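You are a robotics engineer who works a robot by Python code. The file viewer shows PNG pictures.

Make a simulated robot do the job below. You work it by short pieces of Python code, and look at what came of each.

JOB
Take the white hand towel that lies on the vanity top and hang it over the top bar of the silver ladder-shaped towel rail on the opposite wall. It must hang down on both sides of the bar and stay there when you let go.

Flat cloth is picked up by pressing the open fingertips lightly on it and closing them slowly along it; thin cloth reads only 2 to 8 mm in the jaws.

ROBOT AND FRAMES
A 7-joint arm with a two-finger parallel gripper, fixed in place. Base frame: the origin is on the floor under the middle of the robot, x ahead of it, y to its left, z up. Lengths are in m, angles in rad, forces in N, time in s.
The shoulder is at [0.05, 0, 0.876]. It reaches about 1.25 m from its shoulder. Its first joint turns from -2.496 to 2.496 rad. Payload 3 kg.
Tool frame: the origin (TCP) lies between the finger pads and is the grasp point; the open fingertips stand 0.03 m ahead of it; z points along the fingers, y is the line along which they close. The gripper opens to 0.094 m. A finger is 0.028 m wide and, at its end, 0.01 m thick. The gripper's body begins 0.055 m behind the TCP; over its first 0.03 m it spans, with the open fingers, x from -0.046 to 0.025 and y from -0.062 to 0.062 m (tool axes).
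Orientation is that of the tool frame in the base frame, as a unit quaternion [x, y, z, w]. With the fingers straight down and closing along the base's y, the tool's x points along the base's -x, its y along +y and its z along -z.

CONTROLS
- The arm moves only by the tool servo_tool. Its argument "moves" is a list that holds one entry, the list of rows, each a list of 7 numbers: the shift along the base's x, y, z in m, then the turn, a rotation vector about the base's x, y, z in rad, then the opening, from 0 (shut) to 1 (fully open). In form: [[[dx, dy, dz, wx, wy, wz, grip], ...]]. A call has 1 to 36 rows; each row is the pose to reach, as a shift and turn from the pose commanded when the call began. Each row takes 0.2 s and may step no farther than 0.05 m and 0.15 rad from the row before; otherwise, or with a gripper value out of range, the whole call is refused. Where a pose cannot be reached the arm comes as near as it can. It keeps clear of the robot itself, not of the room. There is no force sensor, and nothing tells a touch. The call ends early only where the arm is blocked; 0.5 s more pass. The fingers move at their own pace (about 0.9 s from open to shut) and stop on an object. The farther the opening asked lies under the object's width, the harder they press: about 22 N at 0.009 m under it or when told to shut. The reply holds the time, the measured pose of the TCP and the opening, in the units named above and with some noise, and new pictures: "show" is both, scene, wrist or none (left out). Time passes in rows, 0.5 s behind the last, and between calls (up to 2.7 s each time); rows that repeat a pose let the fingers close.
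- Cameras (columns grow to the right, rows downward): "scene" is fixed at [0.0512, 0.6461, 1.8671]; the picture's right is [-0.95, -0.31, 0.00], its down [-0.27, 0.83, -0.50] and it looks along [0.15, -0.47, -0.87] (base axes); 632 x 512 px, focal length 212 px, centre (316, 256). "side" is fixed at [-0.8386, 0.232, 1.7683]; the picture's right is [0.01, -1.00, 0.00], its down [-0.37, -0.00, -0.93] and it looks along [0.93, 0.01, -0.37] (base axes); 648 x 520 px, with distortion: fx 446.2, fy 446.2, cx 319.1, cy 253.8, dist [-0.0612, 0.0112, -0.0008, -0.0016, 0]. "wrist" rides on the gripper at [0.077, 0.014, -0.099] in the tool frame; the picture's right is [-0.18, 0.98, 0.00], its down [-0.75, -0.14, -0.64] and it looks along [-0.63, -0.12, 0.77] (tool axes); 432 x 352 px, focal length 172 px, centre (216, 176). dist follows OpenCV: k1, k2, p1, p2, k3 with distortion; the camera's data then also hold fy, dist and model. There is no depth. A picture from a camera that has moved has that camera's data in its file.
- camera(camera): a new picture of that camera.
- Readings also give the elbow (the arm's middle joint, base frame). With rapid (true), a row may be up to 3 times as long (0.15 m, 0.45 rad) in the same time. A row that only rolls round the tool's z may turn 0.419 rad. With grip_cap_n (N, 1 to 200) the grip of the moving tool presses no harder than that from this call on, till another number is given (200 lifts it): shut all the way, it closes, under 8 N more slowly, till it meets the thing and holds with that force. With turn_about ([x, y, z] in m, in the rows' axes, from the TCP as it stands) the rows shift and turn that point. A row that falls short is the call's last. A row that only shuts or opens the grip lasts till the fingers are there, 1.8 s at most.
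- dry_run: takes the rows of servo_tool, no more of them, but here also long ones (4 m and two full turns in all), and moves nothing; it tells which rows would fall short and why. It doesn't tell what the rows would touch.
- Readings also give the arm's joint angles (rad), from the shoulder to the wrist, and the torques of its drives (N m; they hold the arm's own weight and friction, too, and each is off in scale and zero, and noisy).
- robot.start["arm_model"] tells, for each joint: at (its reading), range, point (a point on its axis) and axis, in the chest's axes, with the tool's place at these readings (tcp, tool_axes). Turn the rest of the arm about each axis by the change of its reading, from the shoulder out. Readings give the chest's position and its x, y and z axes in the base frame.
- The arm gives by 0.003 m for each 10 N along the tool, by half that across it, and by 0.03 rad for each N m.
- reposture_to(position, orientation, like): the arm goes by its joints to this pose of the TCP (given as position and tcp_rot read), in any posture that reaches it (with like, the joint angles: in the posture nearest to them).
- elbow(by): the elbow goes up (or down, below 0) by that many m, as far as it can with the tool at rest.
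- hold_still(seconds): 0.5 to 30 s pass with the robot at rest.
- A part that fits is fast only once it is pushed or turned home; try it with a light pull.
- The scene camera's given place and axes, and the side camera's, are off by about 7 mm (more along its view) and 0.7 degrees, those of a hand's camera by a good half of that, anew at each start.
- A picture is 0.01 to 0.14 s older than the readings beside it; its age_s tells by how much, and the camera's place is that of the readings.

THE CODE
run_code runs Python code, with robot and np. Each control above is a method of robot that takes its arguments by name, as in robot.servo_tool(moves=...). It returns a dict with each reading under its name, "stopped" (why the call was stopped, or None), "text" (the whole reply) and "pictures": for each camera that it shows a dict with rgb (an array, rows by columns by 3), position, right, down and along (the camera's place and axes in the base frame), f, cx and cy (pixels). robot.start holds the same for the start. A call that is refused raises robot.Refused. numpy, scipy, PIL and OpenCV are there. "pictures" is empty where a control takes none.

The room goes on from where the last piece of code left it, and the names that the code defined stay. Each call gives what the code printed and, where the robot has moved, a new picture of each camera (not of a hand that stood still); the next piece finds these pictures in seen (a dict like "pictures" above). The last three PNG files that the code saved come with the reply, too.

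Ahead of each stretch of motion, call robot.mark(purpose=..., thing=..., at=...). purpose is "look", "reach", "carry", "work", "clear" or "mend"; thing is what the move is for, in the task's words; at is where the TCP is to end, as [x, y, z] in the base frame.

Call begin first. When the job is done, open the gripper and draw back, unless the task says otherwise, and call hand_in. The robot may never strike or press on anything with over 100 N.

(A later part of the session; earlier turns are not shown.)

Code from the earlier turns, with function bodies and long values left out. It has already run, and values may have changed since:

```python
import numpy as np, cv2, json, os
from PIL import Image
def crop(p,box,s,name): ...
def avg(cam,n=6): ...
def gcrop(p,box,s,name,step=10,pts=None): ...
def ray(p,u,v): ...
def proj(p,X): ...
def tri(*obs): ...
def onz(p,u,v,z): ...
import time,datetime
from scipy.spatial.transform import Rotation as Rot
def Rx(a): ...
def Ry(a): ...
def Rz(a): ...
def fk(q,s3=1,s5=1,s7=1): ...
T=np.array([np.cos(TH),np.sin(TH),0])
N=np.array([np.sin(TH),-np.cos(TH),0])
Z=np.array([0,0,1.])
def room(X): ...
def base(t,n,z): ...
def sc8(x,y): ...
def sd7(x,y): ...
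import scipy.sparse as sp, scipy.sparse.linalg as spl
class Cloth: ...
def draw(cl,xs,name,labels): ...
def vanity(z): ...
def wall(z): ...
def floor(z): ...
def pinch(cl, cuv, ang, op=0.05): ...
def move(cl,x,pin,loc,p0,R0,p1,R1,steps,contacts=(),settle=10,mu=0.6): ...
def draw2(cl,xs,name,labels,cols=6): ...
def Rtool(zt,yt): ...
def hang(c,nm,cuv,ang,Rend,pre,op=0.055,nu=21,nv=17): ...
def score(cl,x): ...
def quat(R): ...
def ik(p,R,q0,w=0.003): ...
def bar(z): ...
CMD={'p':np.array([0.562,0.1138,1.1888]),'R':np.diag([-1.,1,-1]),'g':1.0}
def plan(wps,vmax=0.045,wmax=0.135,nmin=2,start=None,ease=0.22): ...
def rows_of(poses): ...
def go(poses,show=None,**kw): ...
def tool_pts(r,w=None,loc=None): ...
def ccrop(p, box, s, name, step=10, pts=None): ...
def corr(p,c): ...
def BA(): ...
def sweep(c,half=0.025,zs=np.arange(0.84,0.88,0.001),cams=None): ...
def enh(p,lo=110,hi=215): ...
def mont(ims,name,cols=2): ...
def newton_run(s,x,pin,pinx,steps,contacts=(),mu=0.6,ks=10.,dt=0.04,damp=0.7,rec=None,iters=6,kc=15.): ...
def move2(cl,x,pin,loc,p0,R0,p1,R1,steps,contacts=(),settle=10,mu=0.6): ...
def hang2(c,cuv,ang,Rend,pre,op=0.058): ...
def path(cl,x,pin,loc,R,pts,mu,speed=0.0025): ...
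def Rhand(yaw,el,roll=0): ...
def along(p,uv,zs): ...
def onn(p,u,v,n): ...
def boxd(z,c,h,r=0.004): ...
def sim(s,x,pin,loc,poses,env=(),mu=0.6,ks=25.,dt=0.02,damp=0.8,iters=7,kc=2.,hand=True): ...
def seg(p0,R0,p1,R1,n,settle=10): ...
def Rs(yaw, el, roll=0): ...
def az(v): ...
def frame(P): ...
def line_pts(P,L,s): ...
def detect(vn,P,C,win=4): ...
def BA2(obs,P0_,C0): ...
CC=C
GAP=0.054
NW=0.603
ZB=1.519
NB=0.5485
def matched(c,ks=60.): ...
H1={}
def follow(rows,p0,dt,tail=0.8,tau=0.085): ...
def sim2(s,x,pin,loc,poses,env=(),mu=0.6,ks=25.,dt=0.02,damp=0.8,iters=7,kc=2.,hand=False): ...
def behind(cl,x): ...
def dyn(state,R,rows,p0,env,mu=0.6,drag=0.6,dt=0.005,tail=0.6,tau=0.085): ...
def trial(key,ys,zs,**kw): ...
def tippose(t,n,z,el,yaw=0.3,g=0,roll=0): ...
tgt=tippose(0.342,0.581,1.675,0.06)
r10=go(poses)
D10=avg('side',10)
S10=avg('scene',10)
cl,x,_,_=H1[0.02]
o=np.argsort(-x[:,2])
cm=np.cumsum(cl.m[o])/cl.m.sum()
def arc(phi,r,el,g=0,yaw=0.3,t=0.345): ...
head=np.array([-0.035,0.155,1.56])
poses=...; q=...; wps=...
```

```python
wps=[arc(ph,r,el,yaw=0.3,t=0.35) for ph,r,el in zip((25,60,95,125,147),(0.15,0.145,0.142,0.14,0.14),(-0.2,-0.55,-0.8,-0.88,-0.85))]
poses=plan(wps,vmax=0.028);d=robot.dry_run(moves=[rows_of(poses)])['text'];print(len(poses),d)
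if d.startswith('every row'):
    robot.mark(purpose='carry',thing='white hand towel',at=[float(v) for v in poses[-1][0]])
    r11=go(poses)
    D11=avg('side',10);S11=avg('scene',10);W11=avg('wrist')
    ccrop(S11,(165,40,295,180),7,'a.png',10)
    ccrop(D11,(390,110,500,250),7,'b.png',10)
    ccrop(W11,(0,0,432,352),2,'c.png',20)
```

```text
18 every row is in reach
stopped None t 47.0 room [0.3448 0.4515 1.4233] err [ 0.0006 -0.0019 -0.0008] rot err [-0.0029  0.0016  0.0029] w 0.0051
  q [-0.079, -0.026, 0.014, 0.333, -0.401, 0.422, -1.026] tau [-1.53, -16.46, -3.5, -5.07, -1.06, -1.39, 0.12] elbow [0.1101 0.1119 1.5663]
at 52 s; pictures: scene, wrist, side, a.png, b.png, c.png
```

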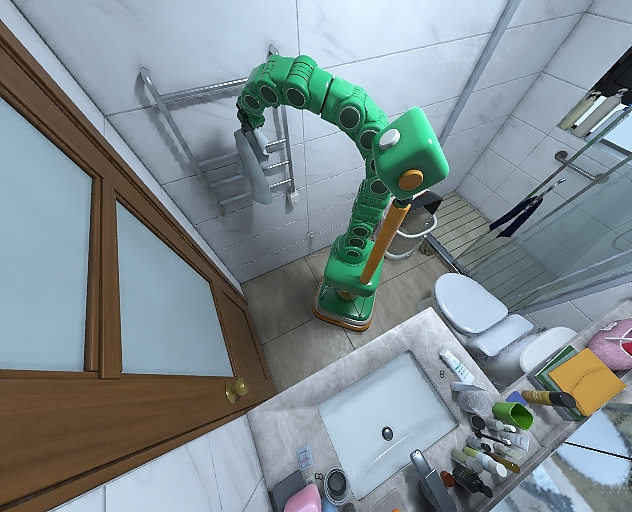

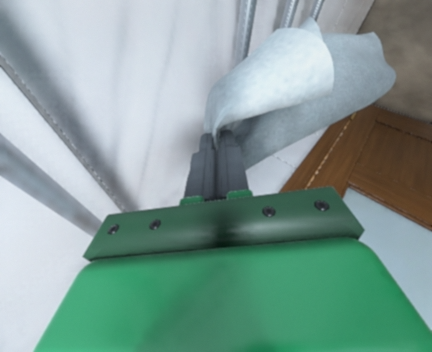

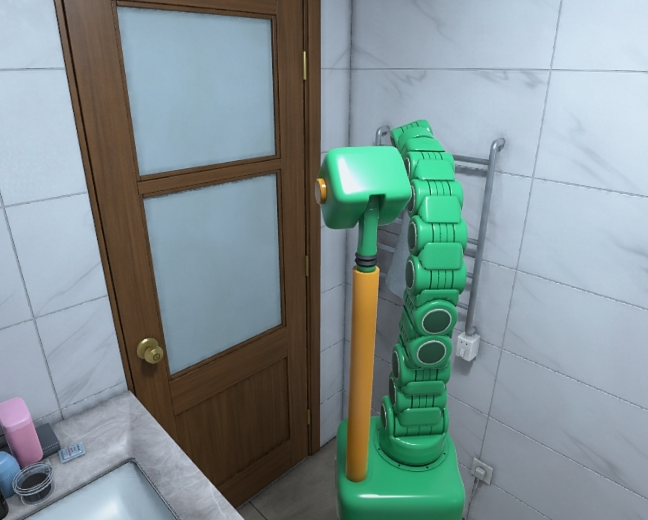

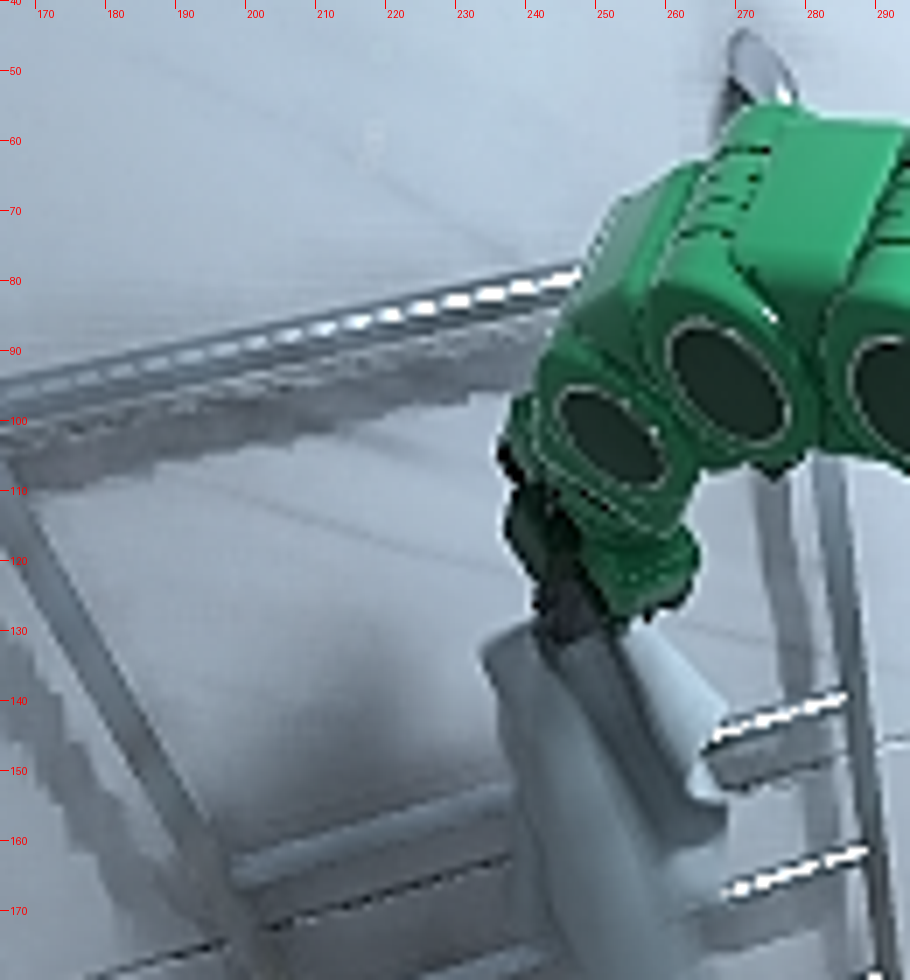

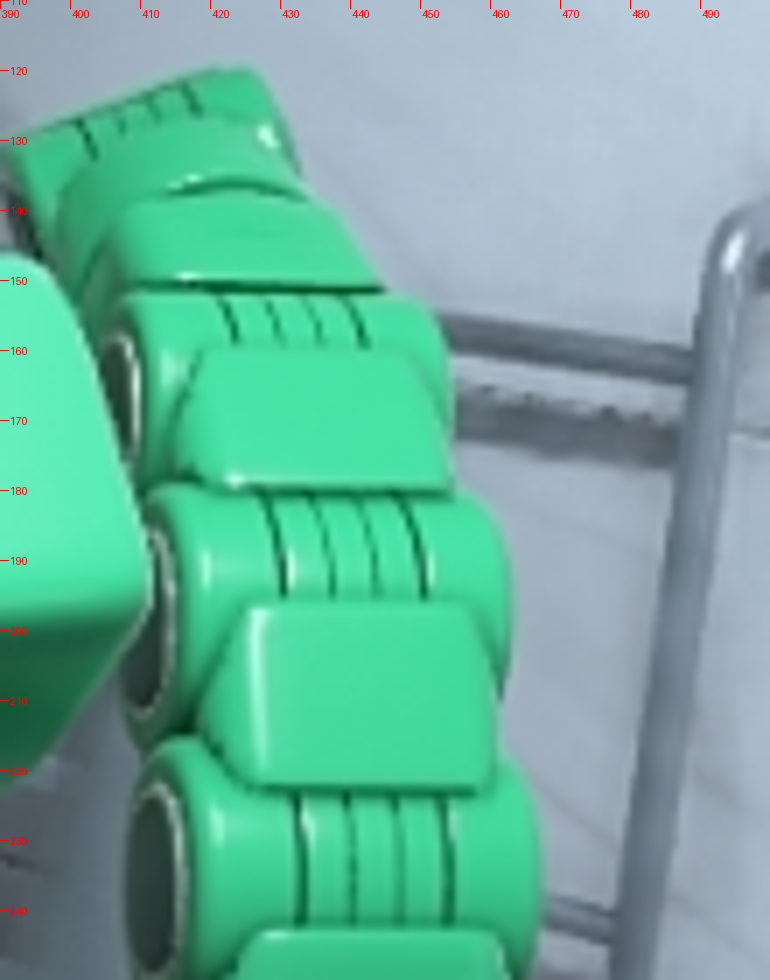

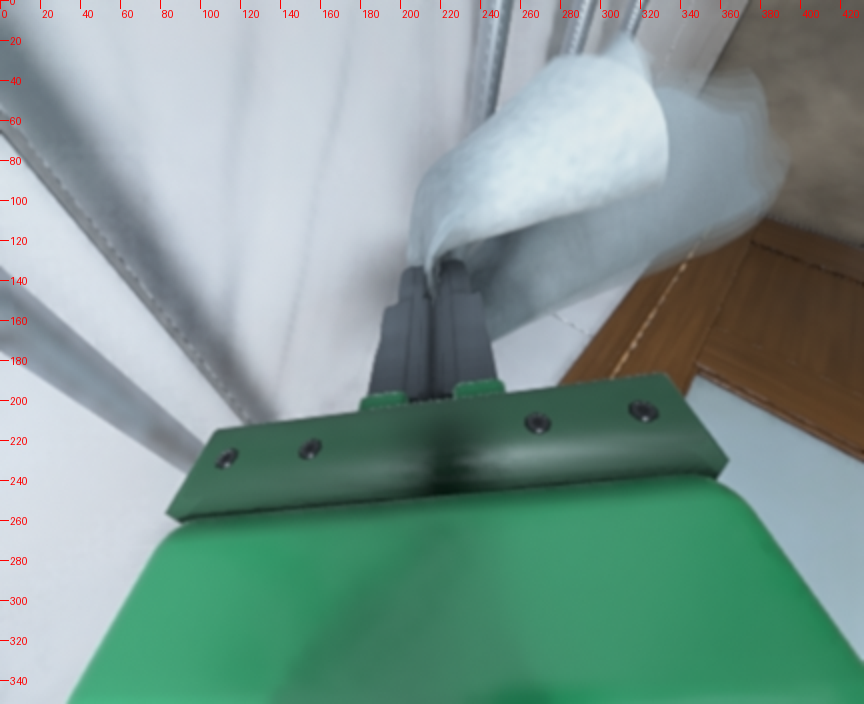

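```python
S11=avg('scene',10);W11=avg('wrist',6);D11=avg('side',10)
ccrop(S11,(215,110,305,220),9,'a.png',10)
ccrop(W11,(170,0,432,200),5,'b.png',20)
s11=corr(S11,CC[0]);w11=corr(W11,CC[2]);d11=corr(D11,CC[1]);tip11=np.array(r11['position'])+0.03*CMD['R'][:,2];print(room(tip11))
ccrop(D11,(370,200,430,320),8,'c.png',10)
```

```text
[0.3506 0.4704 1.4008]
at 56 s; pictures: a.png, b.png, c.png
```

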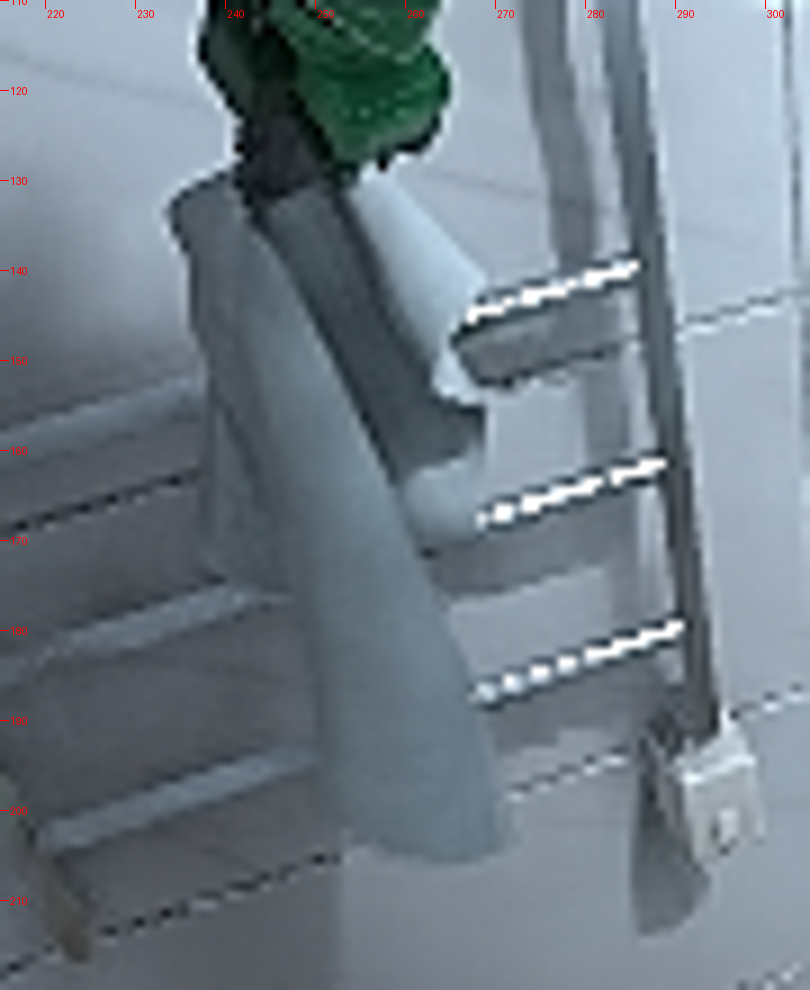

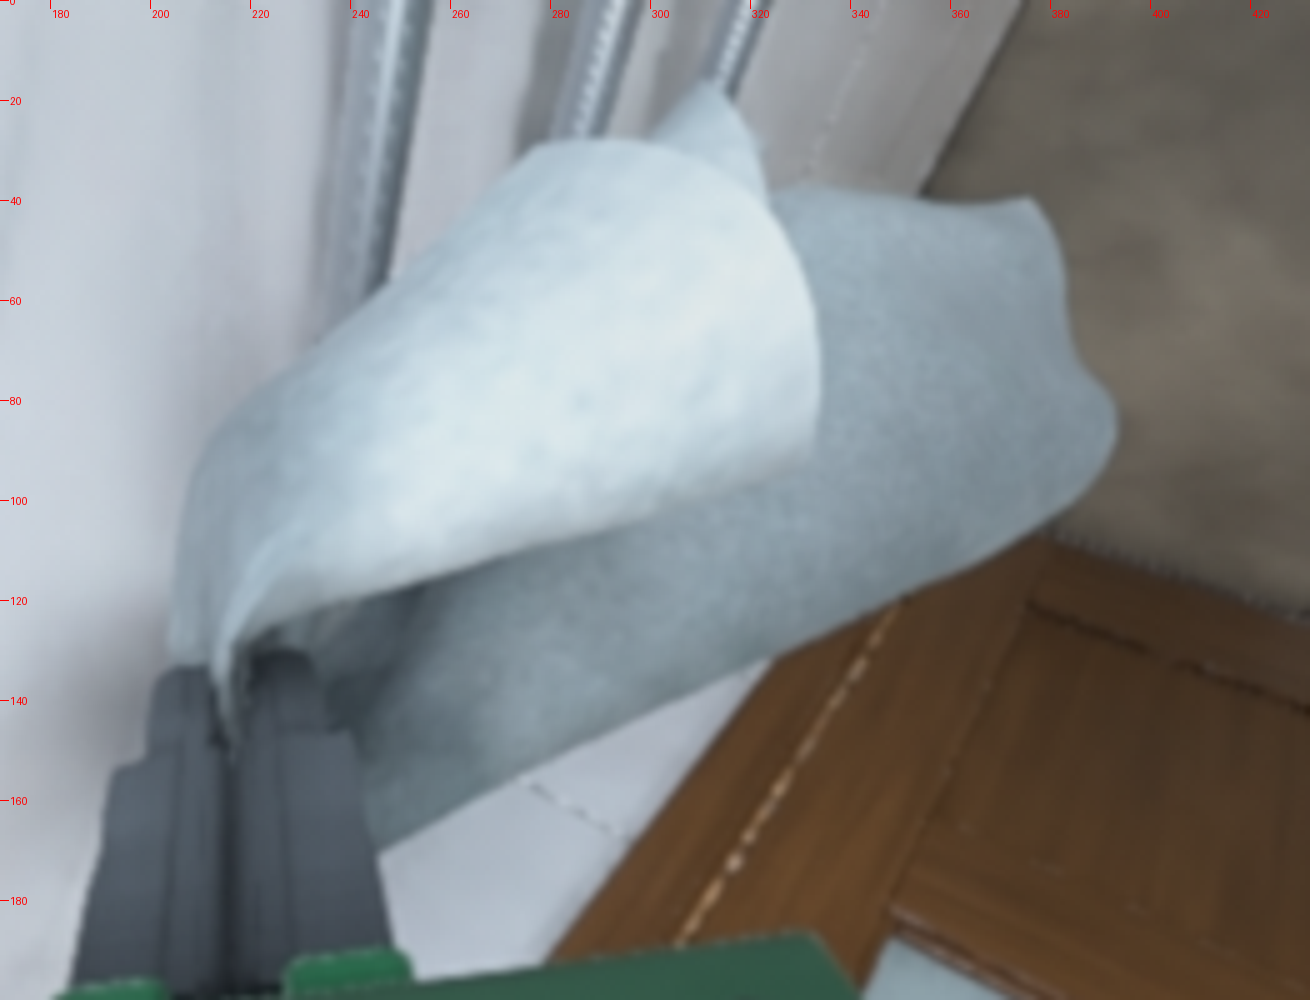

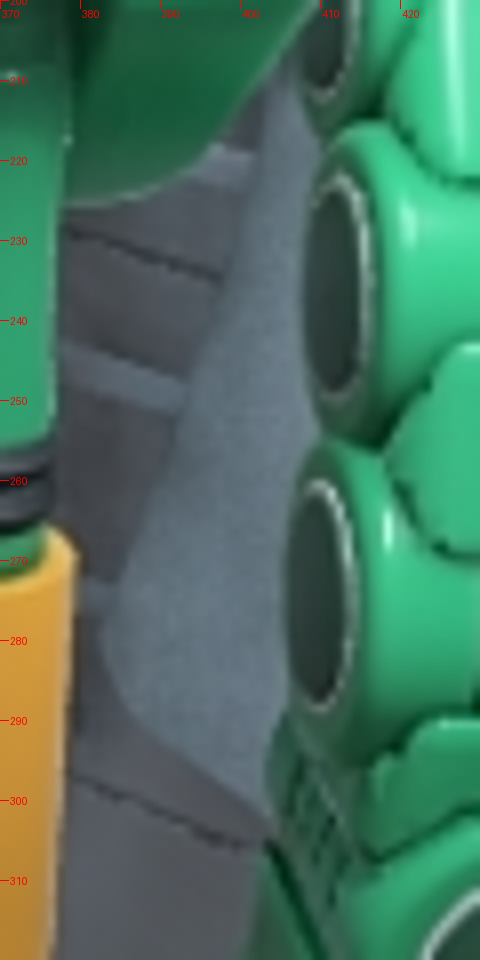

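```python
def tosim(pose):
    p,R=pose[0],pose[1];Mx=np.stack([-T,N,Z]);tp=p+0.03*R[:,2]
    return Mx@tp-np.array([-0.345,NW,ZB]),Mx@R
def dense(ps,k):
    out=[]
    for a,b in zip(ps[:-1],ps[1:]):
        rv=Rot.from_matrix(b[1]@a[1].T).as_rotvec()
        out+=[(a[0]+(b[0]-a[0])*u,Rot.from_rotvec(rv*u).as_matrix()@a[1]) for u in np.arange(1,k+1)/k]
    return out
def qs(state,x,ps,mu,pin=True,dt=0.01):
    cl,_,pn,loc=state
    return sim2(cl,x,pn if pin else [],loc,ps,env=[wall,bar],mu=mu,ks=100.,dt=dt,damp=0.96,iters=3,kc=40.)
def backshare(cl,x):
    # share of the mass beyond the crest: below the bar's level and joined to the wall side, or above it on the wall side
    from scipy.sparse.csgraph import connected_components
    lo=x[:,2]<0;a,b=cl.E.T;m=lo[a]&lo[b];k,lab=connected_components(sp.csr_matrix((np.ones(m.sum()),(a[m],b[m])),(cl.n,cl.n)),directed=False)
    bk=(~lo)&(x[:,1]>-GAP)
    for c in np.unique(lab[lo]):
        e=(lo[a]!=lo[b])&((lab[a]==c)|(lab[b]==c))
        if e.any() and (0.5*(x[a[e],1]+x[b[e],1])>-GAP).mean()>0.5: bk|=lab==c
    return round(float(cl.m[bk].sum()/cl.m.sum()),2)
t0=time.time();FED={}
def wall2(d): return lambda z:(z[:,1]+d,np.tile([0,1.,0],(len(z),1)))
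for c in (0.02,0.03):
    st=H1[c];cl,x,pin,loc=st;R0=Rs(0.3,0.62);pA=np.array([0,-0.1,0.45]);pB=np.array([0,-0.022,0.45]);x=x+pA
    x,_=sim2(cl,x,pin,loc,seg(pA,R0,pB,R0,60,10),env=[wall],mu=0.1,ks=100.,dt=0.015,damp=0.85,iters=3,kc=10.)
    for d in np.linspace(0.12,0.038,20): x,_=sim2(cl,x,pin,loc,[(pB,R0)]*3,env=[wall,wall2(d)],mu=0.0,ks=100.,dt=0.015,damp=0.85,iters=3,kc=10.)
    x,_=sim2(cl,x,pin,loc,seg(pB,R0,[0,-0.022,0.156],Rs(0.3,0.06),90,5),env=[wall,wall2(0.038)],mu=0.0,ks=100.,dt=0.015,damp=0.85,iters=3,kc=10.)
    x,_=qs(st,x,[(np.array([0,-0.022,0.156]),Rs(0.3,0.06))]*60,0.3);FED[c]=x;print(c,'fed',backshare(cl,x),x[:,2].min())
ps=dense([tosim(tippose(0.342,0.581,1.675,0.06))]+[tosim(p) for p in poses],16);ps+=[ps[-1]]*60
xs=[];lab=[]
for c in FED:
    for mu in (0.15,0.3,0.5):
        x,h=qs(H1[c],FED[c],ps,mu);cl=H1[c][0];print(c,mu,[backshare(cl,k) for k in h[::32]+[x]]);xs.append(x);lab.append(f'c {c} mu {mu}')
draw2(cl,xs,'d.png',lab,6);Image.open('d.png').resize((1584,416),Image.LANCZOS).save('d.png');print(time.time()-t0)
```

```text
0.02 fed 1.0 -0.21431952448325264
0.03 fed 1.0 -0.22342098070521418
0.02 0.15 [1.0, 0.93, 0.72, 0.58, 0.54, 0.52, 0.49, 0.49, 0.48, 0.43, 0.43, 0.43]
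0.02 0.3 [1.0, 0.93, 0.72, 0.58, 0.54, 0.52, 0.5, 0.48, 0.47, 0.47, 0.46, 0.46]
0.02 0.5 [1.0, 0.93, 0.72, 0.58, 0.54, 0.52, 0.5, 0.48, 0.47, 0.46, 0.46, 0.45]
0.03 0.15 [1.0, 0.95, 0.7, 0.55, 0.47, 0.37, 0.31, 0.29, 0.29, 0.27, 0.27, 0.25]
0.03 0.3 [1.0, 0.95, 0.7, 0.55, 0.46, 0.39, 0.33, 0.34, 0.33, 0.32, 0.31, 0.31]
0.03 0.5 [1.0, 0.95, 0.7, 0.55, 0.46, 0.38, 0.34, 0.34, 0.34, 0.34, 0.34, 0.34]
36.112919330596924
at 56 s; pictures: d.png
```

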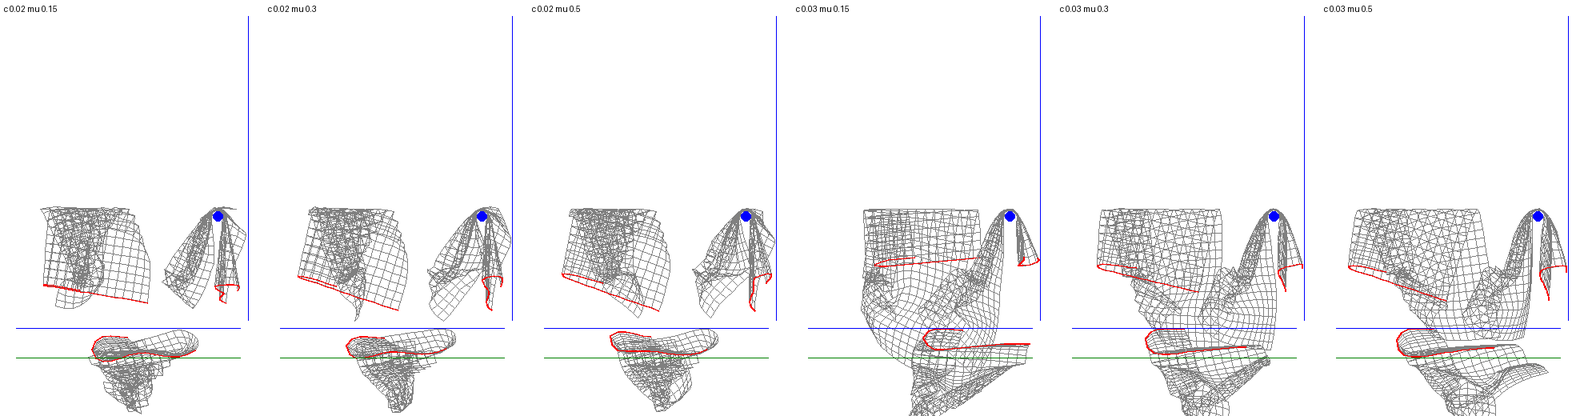

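```python
for n,obs in [('corner',((w11,(376,39)),(s11,(271,203)))),('lobe',((w11,(393,85)),(s11,(258,205)),(d11,(386,287)))),('flap',((w11,(312,16)),(s11,(268.5,155.5)))),('flap2',((w11,(278,29)),(s11,(269,141))))]:
    X,e=tri(*obs);print(n,room(X)-room(tip11),round(np.linalg.norm(X-tip11),3),e)
wps=[tippose(0.385,0.435,1.56,-0.45),tippose(0.39,0.425,1.77,0.1),tippose(0.375,0.424,1.961,0.6)]
poses=plan(wps,vmax=0.04);print(len(poses),robot.dry_run(moves=[rows_of(poses)])['text'])
q=np.array(r11['joint angles'])
for p,R,g in poses[::2]+[poses[-1]]:
    q,e1,e2=ik(p,R,q);pts=fk(q)[2];print(room(p),q,round(e1,4),'head',round(np.linalg.norm(pts-head,axis=1).min(),3))
```

```text
corner [-0.0214 -0.0342 -0.392 ] 0.394 [0.0057, 0.0057]
lobe [ 0.0385 -0.0954 -0.3218] 0.338 [0.0267, 0.0229, 0.0047]
flap [-0.0703  0.0115 -0.1491] 0.165 [0.0017, 0.0017]
flap2 [-0.0767  0.0054 -0.0754] 0.108 [0.0066, 0.0066]
18 every row is in reach
[0.3453 0.4518 1.4285] [-0.0792 -0.0283  0.0113  0.3334 -0.4019  0.4205 -1.0196] 0.0 head 0.204
[0.3545 0.4397 1.4636] [-0.0973 -0.0342 -0.0149  0.3258 -0.4135  0.4126 -0.9938] 0.0 head 0.187
[0.3699 0.4191 1.5301] [-0.1172 -0.0395 -0.0594  0.3068 -0.4428  0.398  -0.9556] 0.0 head 0.161
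[0.3804 0.4042 1.6035] [-0.1106 -0.0395 -0.0954  0.2836 -0.4921  0.3745 -0.928 ] 0.0 head 0.142
[0.3836 0.3977 1.6789] [-0.074  -0.0356 -0.1169  0.2605 -0.5593  0.3378 -0.9059] 0.0 head 0.136
[0.3818 0.3964 1.7546] [-0.0143 -0.0258 -0.1262  0.2342 -0.636   0.2932 -0.8811] 0.0 head 0.14
[0.3772 0.3974 1.8301] [ 0.0581 -0.0057 -0.1261  0.1969 -0.7156  0.2494 -0.8556] 0.0 head 0.16
[0.3714 0.3991 1.9012] [ 0.1161  0.03   -0.117   0.1403 -0.7903  0.2173 -0.8541] 0.0 head 0.2
[0.3681 0.4002 1.9393] [ 0.1167  0.0638 -0.1039  0.0904 -0.826   0.2095 -0.8996] 0.0 head 0.237
[0.3677 0.4003 1.9441] [ 0.1128  0.0696 -0.1013  0.082  -0.8293  0.2095 -0.9119] 0.0 head 0.243
at 56 s; pictures: scene, wrist, side
```

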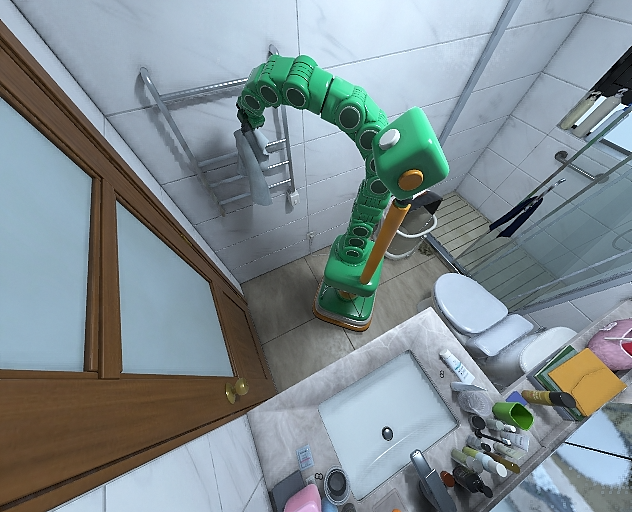

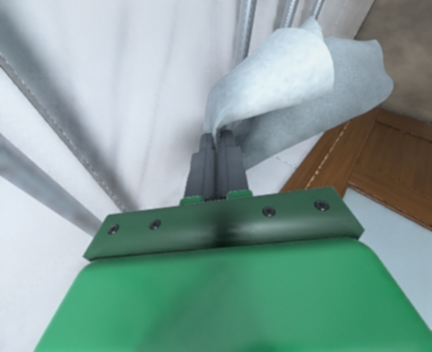

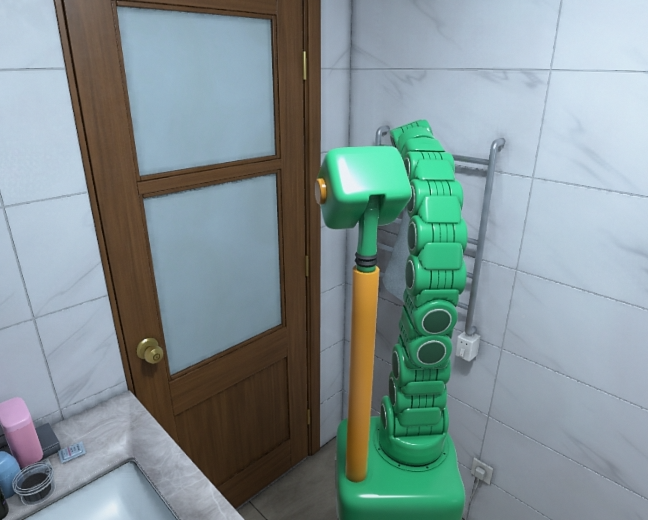

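```python
robot.mark(purpose='mend',thing='white hand towel',at=[float(v) for v in poses[-1][0]])
r12=go(poses)
D12=avg('side',8);W12=avg('wrist',4);S12=avg('scene',8)
ccrop(D12,(350,0,480,170),6,'a.png',10)
ccrop(S12,(140,0,260,110),9,'b.png',10)
```

```text
stopped None t 59.6 room [0.3659 0.3983 1.9447] err [-0.0018 -0.002   0.0006] rot err [0.0008 0.0012 0.0037] w 0.0051
  q [-0.089, 0.075, -0.052, 0.086, -1.035, 0.215, -0.906] tau [-1.07, -17.1, -1.23, -4.03, -1.07, -1.45, 0.26] elbow [0.1857 0.1089 1.5855]
at 62 s; pictures: scene, wrist, side, a.png, b.png
```

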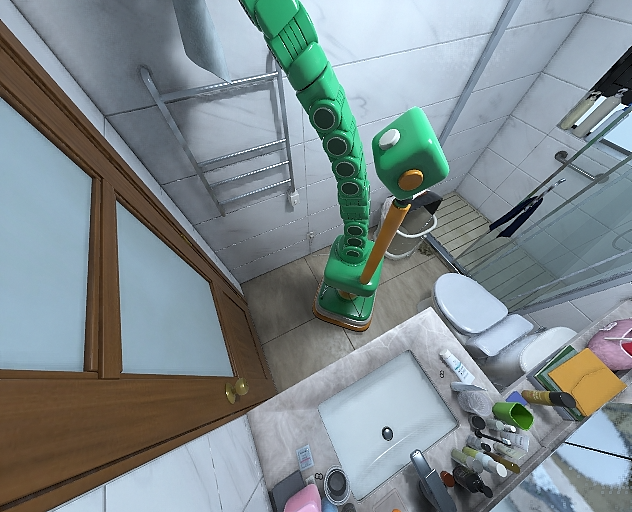

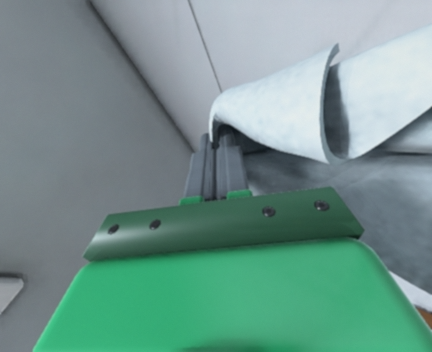

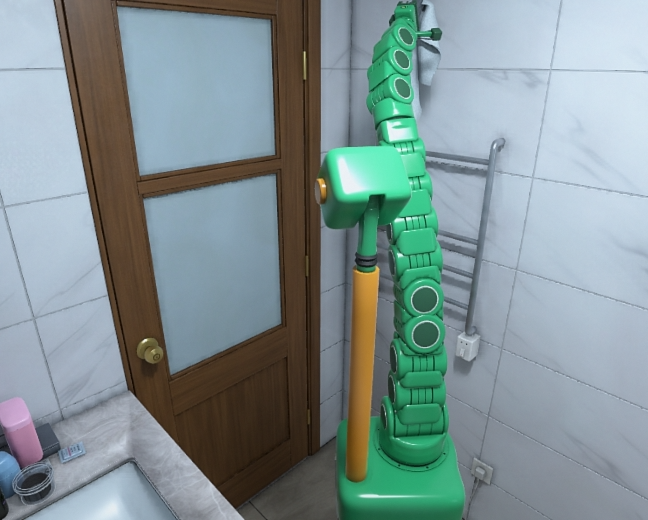

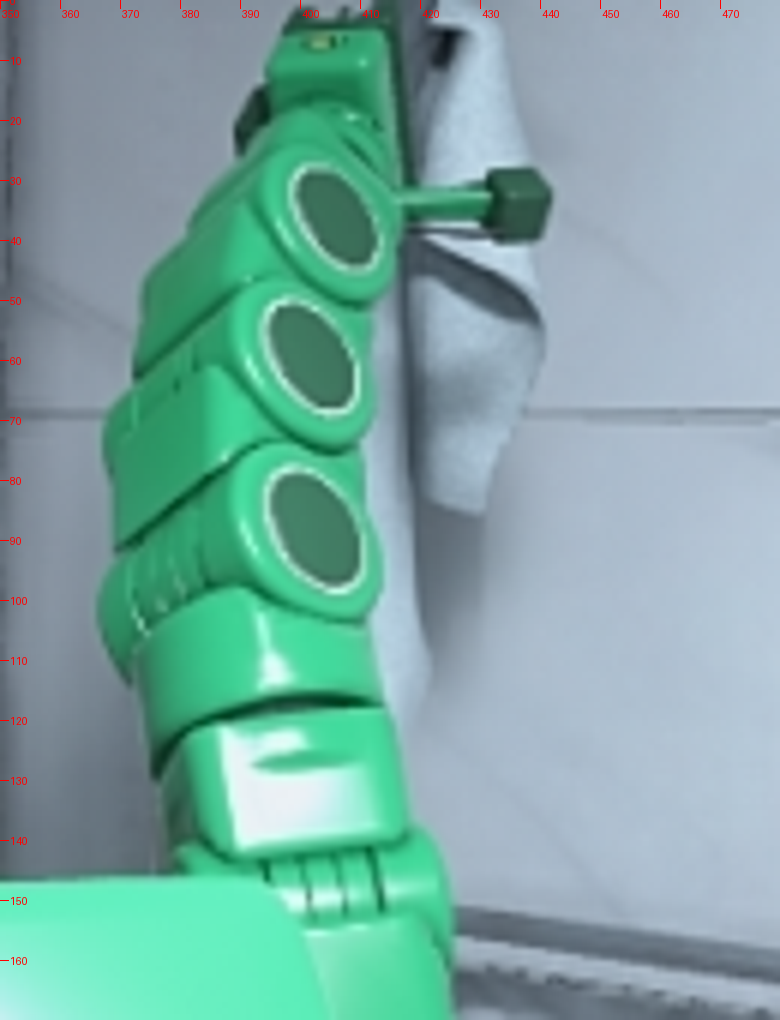

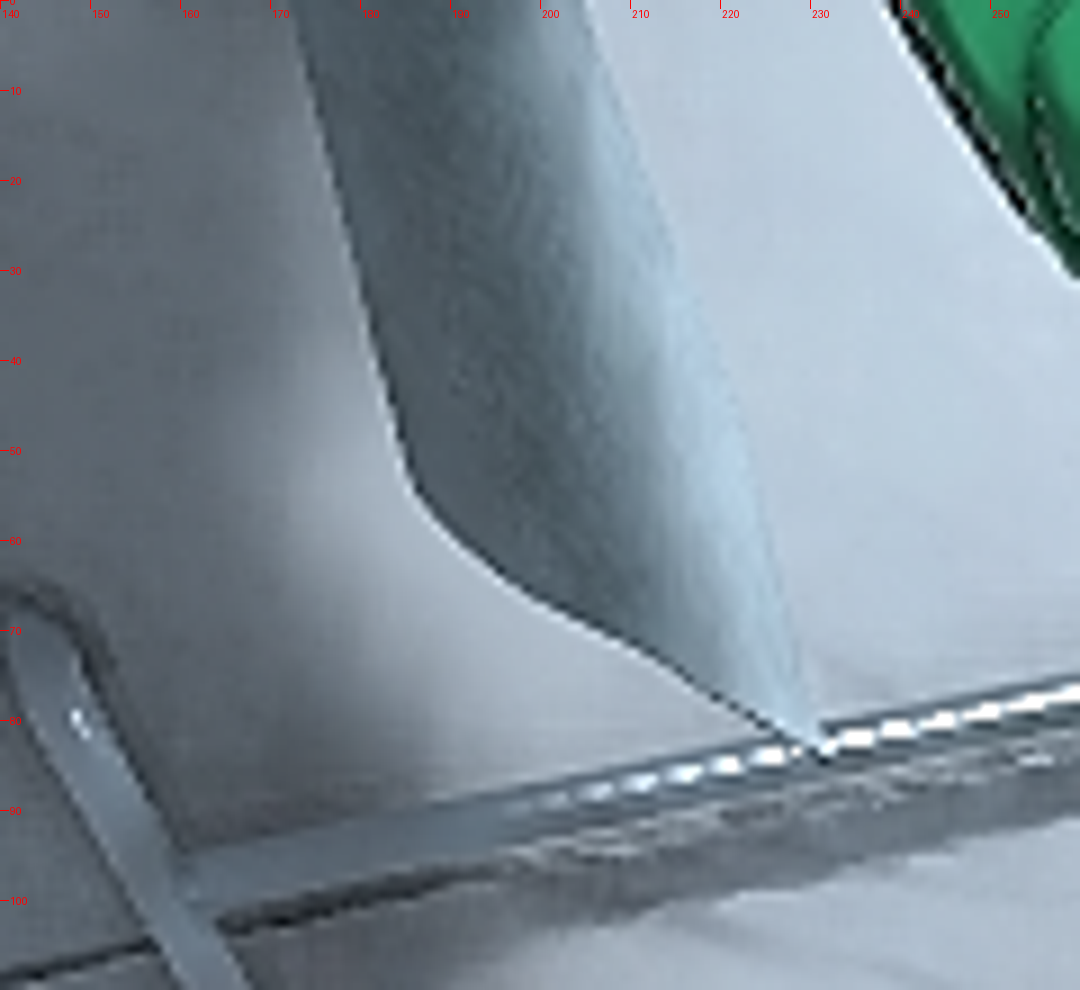

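```python
s12=corr(S12,CC[0]);d12=corr(D12,CC[1]);tip12=np.array(r12['position'])+0.03*CMD['R'][:,2];print(room(tip12))
for uv,zs in [((231,84),[1.56,1.57,1.58,1.59,1.6]),((186,54),[1.64,1.65,1.66,1.67])]:
    P_=np.array([onz(s12,*uv,z) for z in zs]);print(room(P_)-room(tip12),np.linalg.norm(P_-tip12,axis=1),proj(d12,P_))
P_=np.array([onn(d12,422,112,n) for n in (0.38,0.41,0.44,0.47)]);print(room(P_)-room(tip12),proj(s12,P_))
zc=ZB+0.41
poses=[tippose(0.36,0.500,(1.961+zc)/2,0.59),tippose(0.345,0.579,zc,0.58),tippose(0.345,0.580,zc-0.08,0.40),tippose(0.345,0.580,zc-0.125,0.31)]
q=np.array(r12['joint angles'])
for p,R,g in poses:
    q,e1,e2=ik(p,R,q);print(q,round(e1,4))
print(robot.dry_run(moves=[rows_of(poses)])['text'])
```

```text
[0.3732 0.422  1.9616]
[[-0.0088  0.0094 -0.4016]
 [-0.0047 -0.0181 -0.3916]
 [-0.0006 -0.0457 -0.3816]
 [ 0.0035 -0.0732 -0.3716]
 [ 0.0077 -0.1008 -0.3616]] [0.4018 0.3921 0.3844 0.3788 0.3755] [[413.3251 145.1087]
 [407.2922 142.5564]
 [401.0824 139.9332]
 [394.6885 137.2365]
 [388.1028 134.4634]]
[[ 0.0862  0.0294 -0.3216]
 [ 0.0876 -0.0087 -0.3116]
 [ 0.0891 -0.0468 -0.3016]
 [ 0.0905 -0.0848 -0.2916]] [0.3343 0.3238 0.318  0.3169] [[393.7985 115.9259]
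 [386.3456 113.3074]
 [378.5857 110.5874]
 [370.5003 107.7604]]
[[-0.0644 -0.042  -0.2967]
 [-0.045  -0.012  -0.2994]
 [-0.0256  0.018  -0.3021]
 [-0.0062  0.048  -0.3047]] [[242.7287  40.9881]
 [233.0308  40.0615]
 [223.7011  39.17  ]
 [214.7189  38.3118]]
[-0.048   0.0893 -0.0061  0.0897 -1.0297  0.1741 -0.9121] 0.0
[-0.0167  0.1368  0.0407  0.0406 -0.8106  0.1589 -1.151 ] 0.0
[ 0.1512  0.0538 -0.0209  0.1785 -0.8724  0.1433 -0.841 ] 0.0
[ 0.166   0.028  -0.031   0.2227 -0.8647  0.1434 -0.7923] 0.0
every row is in reach
at 62 s; pictures: scene, wrist, side
```

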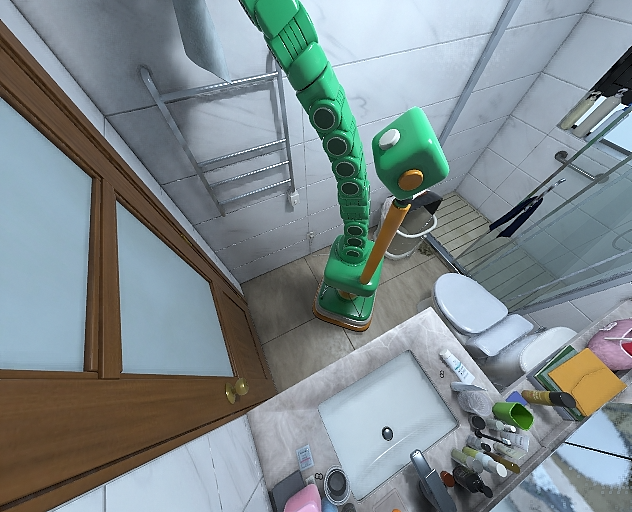

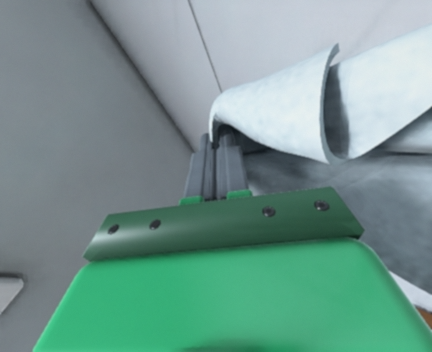

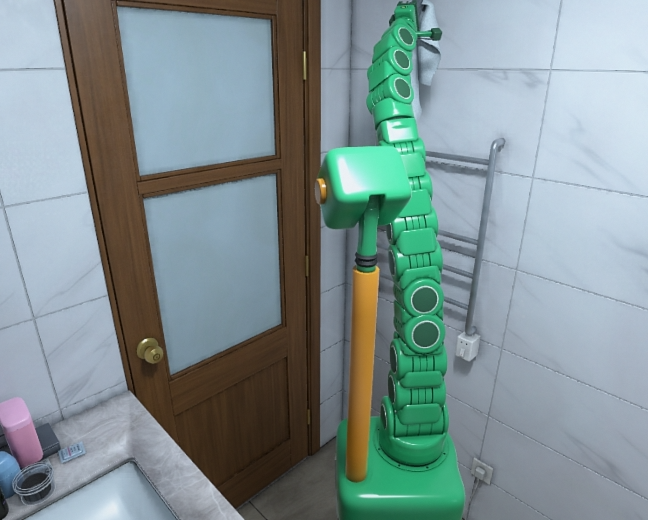

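```python
zc=ZB+0.41
poses=[tippose(0.358,0.500,(1.961+zc)/2,0.60),tippose(0.342,0.579,zc,0.59),tippose(0.342,0.579,zc-0.082,0.40),tippose(0.342,0.580,zc-0.135,0.29)]
d=robot.dry_run(moves=[rows_of(poses)])['text'];print(d)
if d.startswith('every row'):
    robot.mark(purpose='mend',thing='white hand towel',at=[float(v) for v in poses[-1][0]])
    r13=go(poses,rapid=True)
    D13=avg('side');S13=avg('scene')
    ccrop(S13,(165,0,285,140),8,'a.png',10)
    ccrop(D13,(400,80,500,200),8,'b.png',10)
```

```text
every row is in reach
stopped None t 63.5 room [0.3334 0.5504 1.7864] err [-0.0002 -0.0021  0.001 ] rot err [-0.0046 -0.0014 -0.0012] w 0.0051
  q [-0.087, 0.019, 0.059, 0.23, -1.241, 0.173, -0.684] tau [-0.92, -17.3, -5.27, -4.51, -1.18, -1.0, 0.22] elbow [0.1155 0.1564 1.5775]
at 64 s; pictures: scene, wrist, side, a.png, b.png
```

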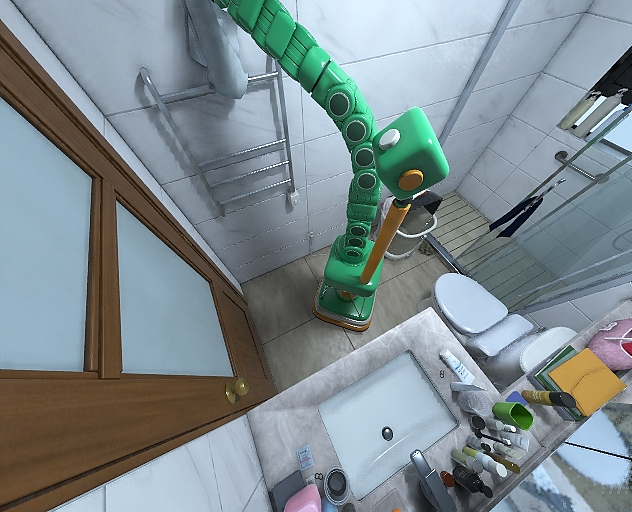

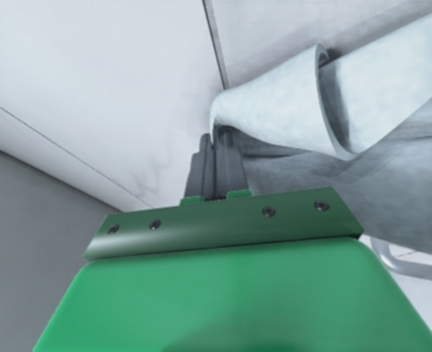

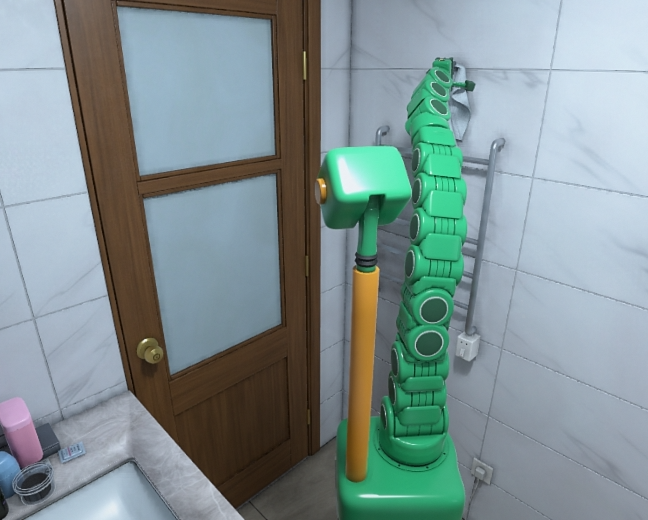

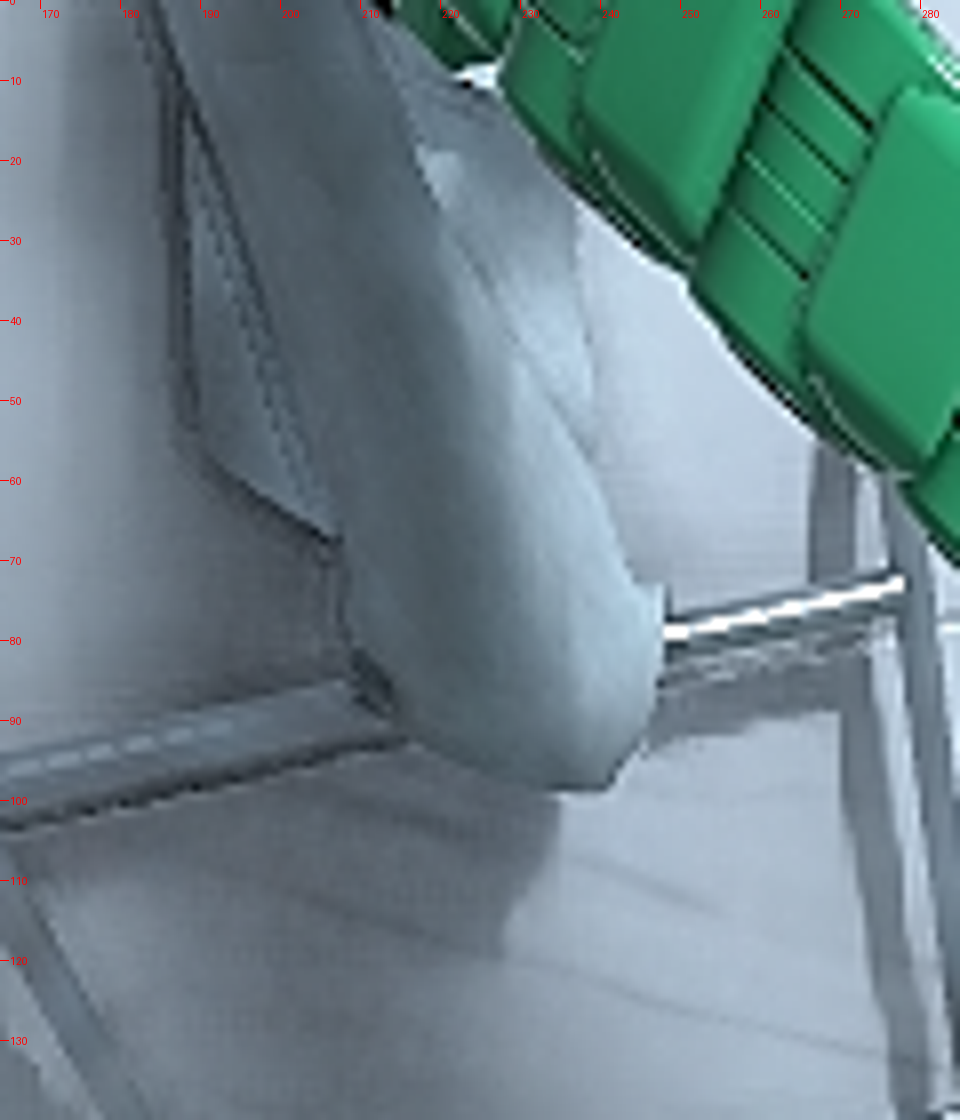

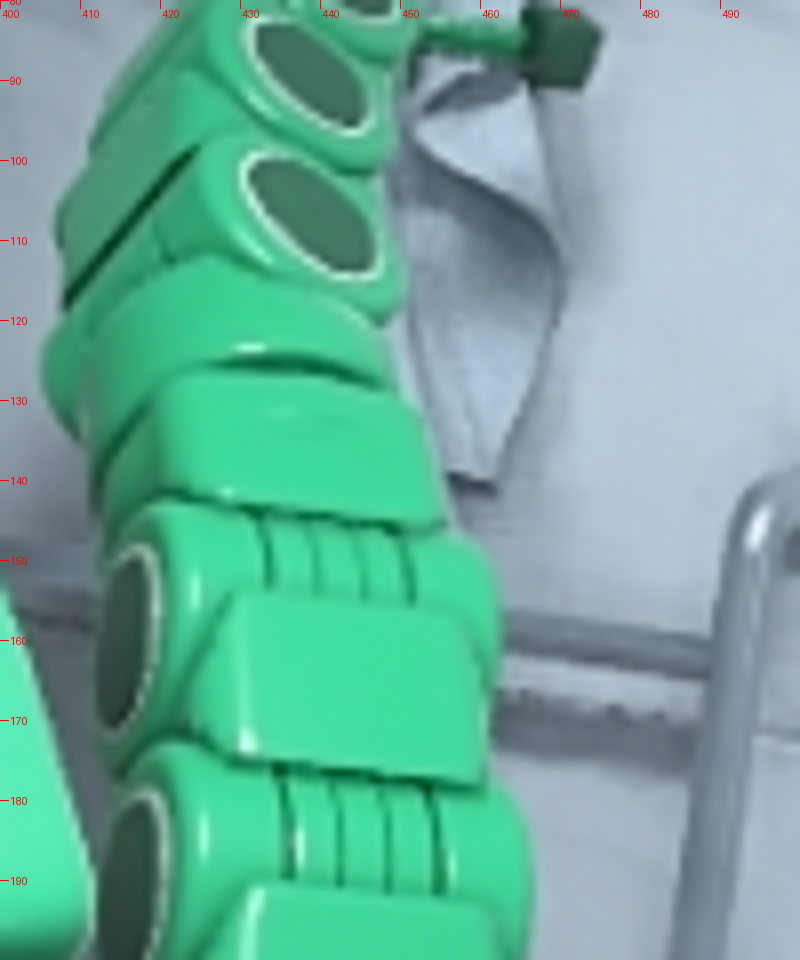

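```python
S13=avg('scene',16);W13=avg('wrist',4)
ccrop(enh(S13,50,190),(195,55,260,120),16,'a.png',10)
ccrop(W13,(282,0,432,300),4,'b.png',20)
```

```text
at 64 s; pictures: a.png, b.png
```

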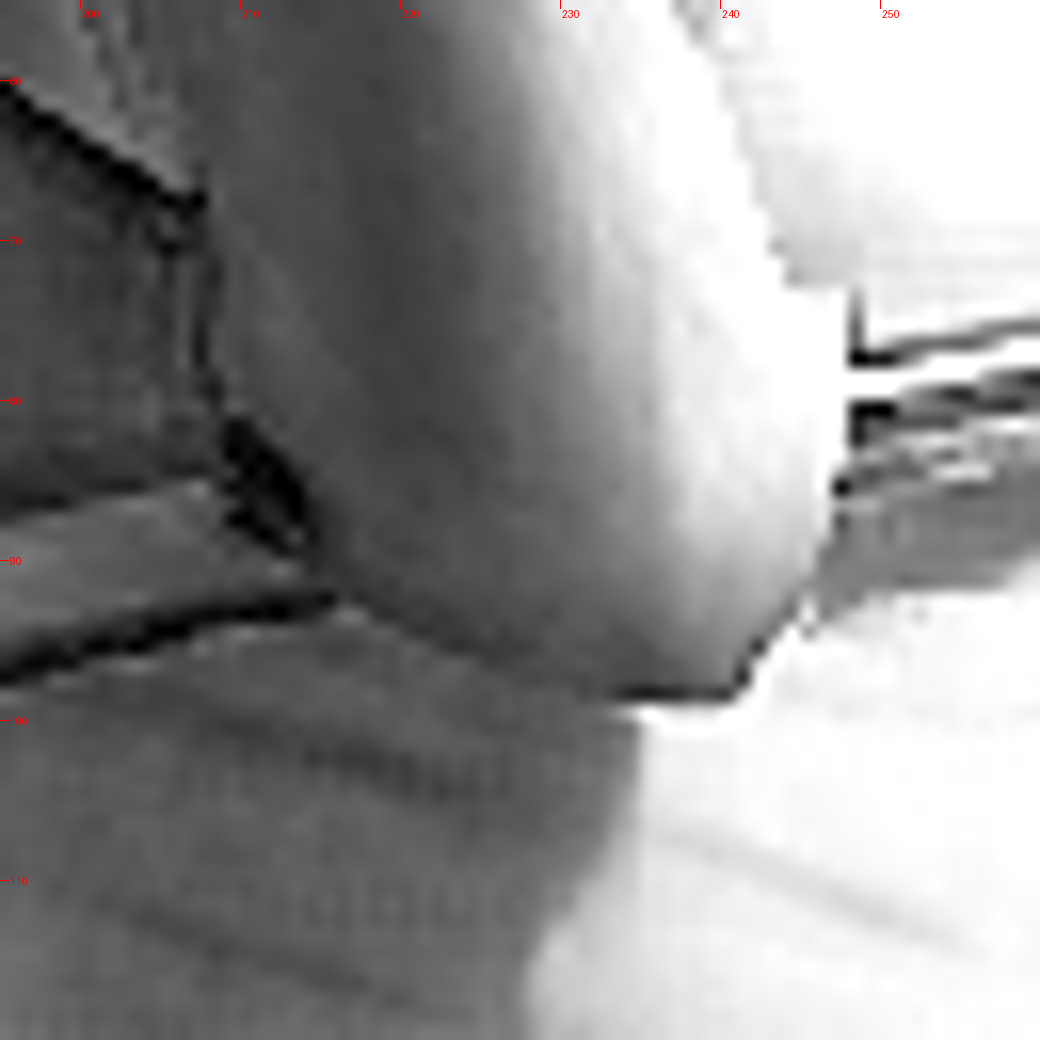

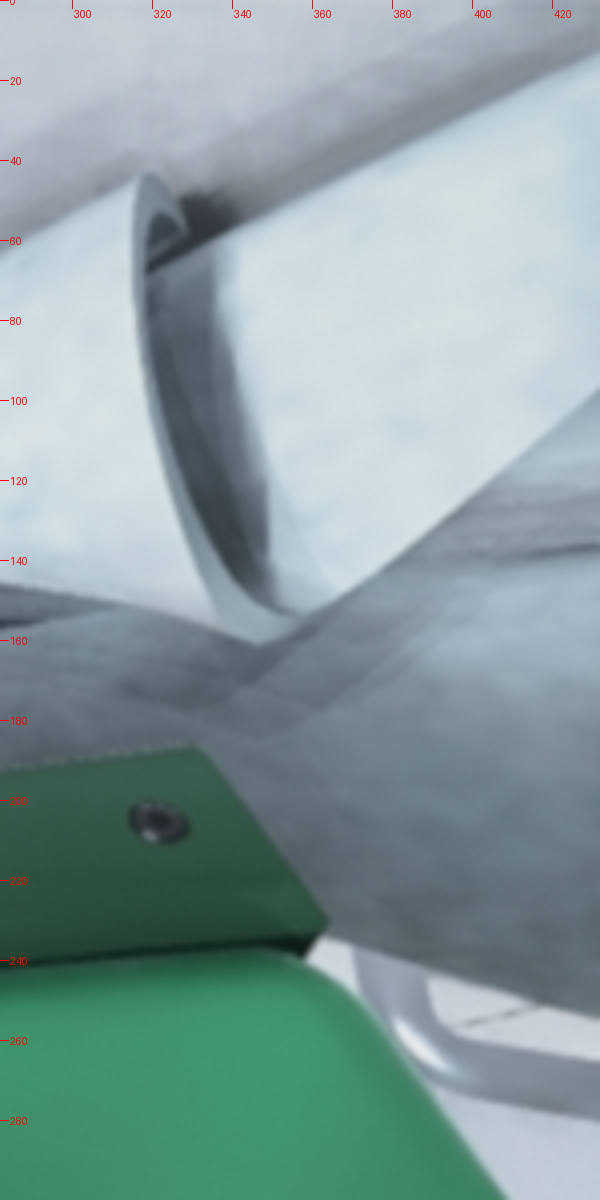

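```python
tgt=tippose(0.342,0.583,1.845,0.40)
robot.mark(purpose='mend',thing='white hand towel',at=[float(v) for v in tgt[0]])
r14=go(plan([tgt],vmax=0.018))
D14=avg('side',6);S14=avg('scene',10)
ccrop(S14,(165,0,285,140),8,'a.png',10)
ccrop(enh(S14,50,190),(195,55,260,120),14,'b.png',10)
```

```text
stopped None t 65.3 room [0.3337 0.5553 1.8331] err [-0.0002 -0.0013 -0.0002] rot err [-0.0046  0.0055  0.0012] w 0.0047
  q [-0.101, 0.049, 0.068, 0.183, -1.223, 0.159, -0.764] tau [-1.36, -18.42, -5.71, -2.8, -0.98, -1.33, 0.21] elbow [0.1324 0.1746 1.577 ]
at 66 s; pictures: scene, wrist, side, a.png, b.png
```

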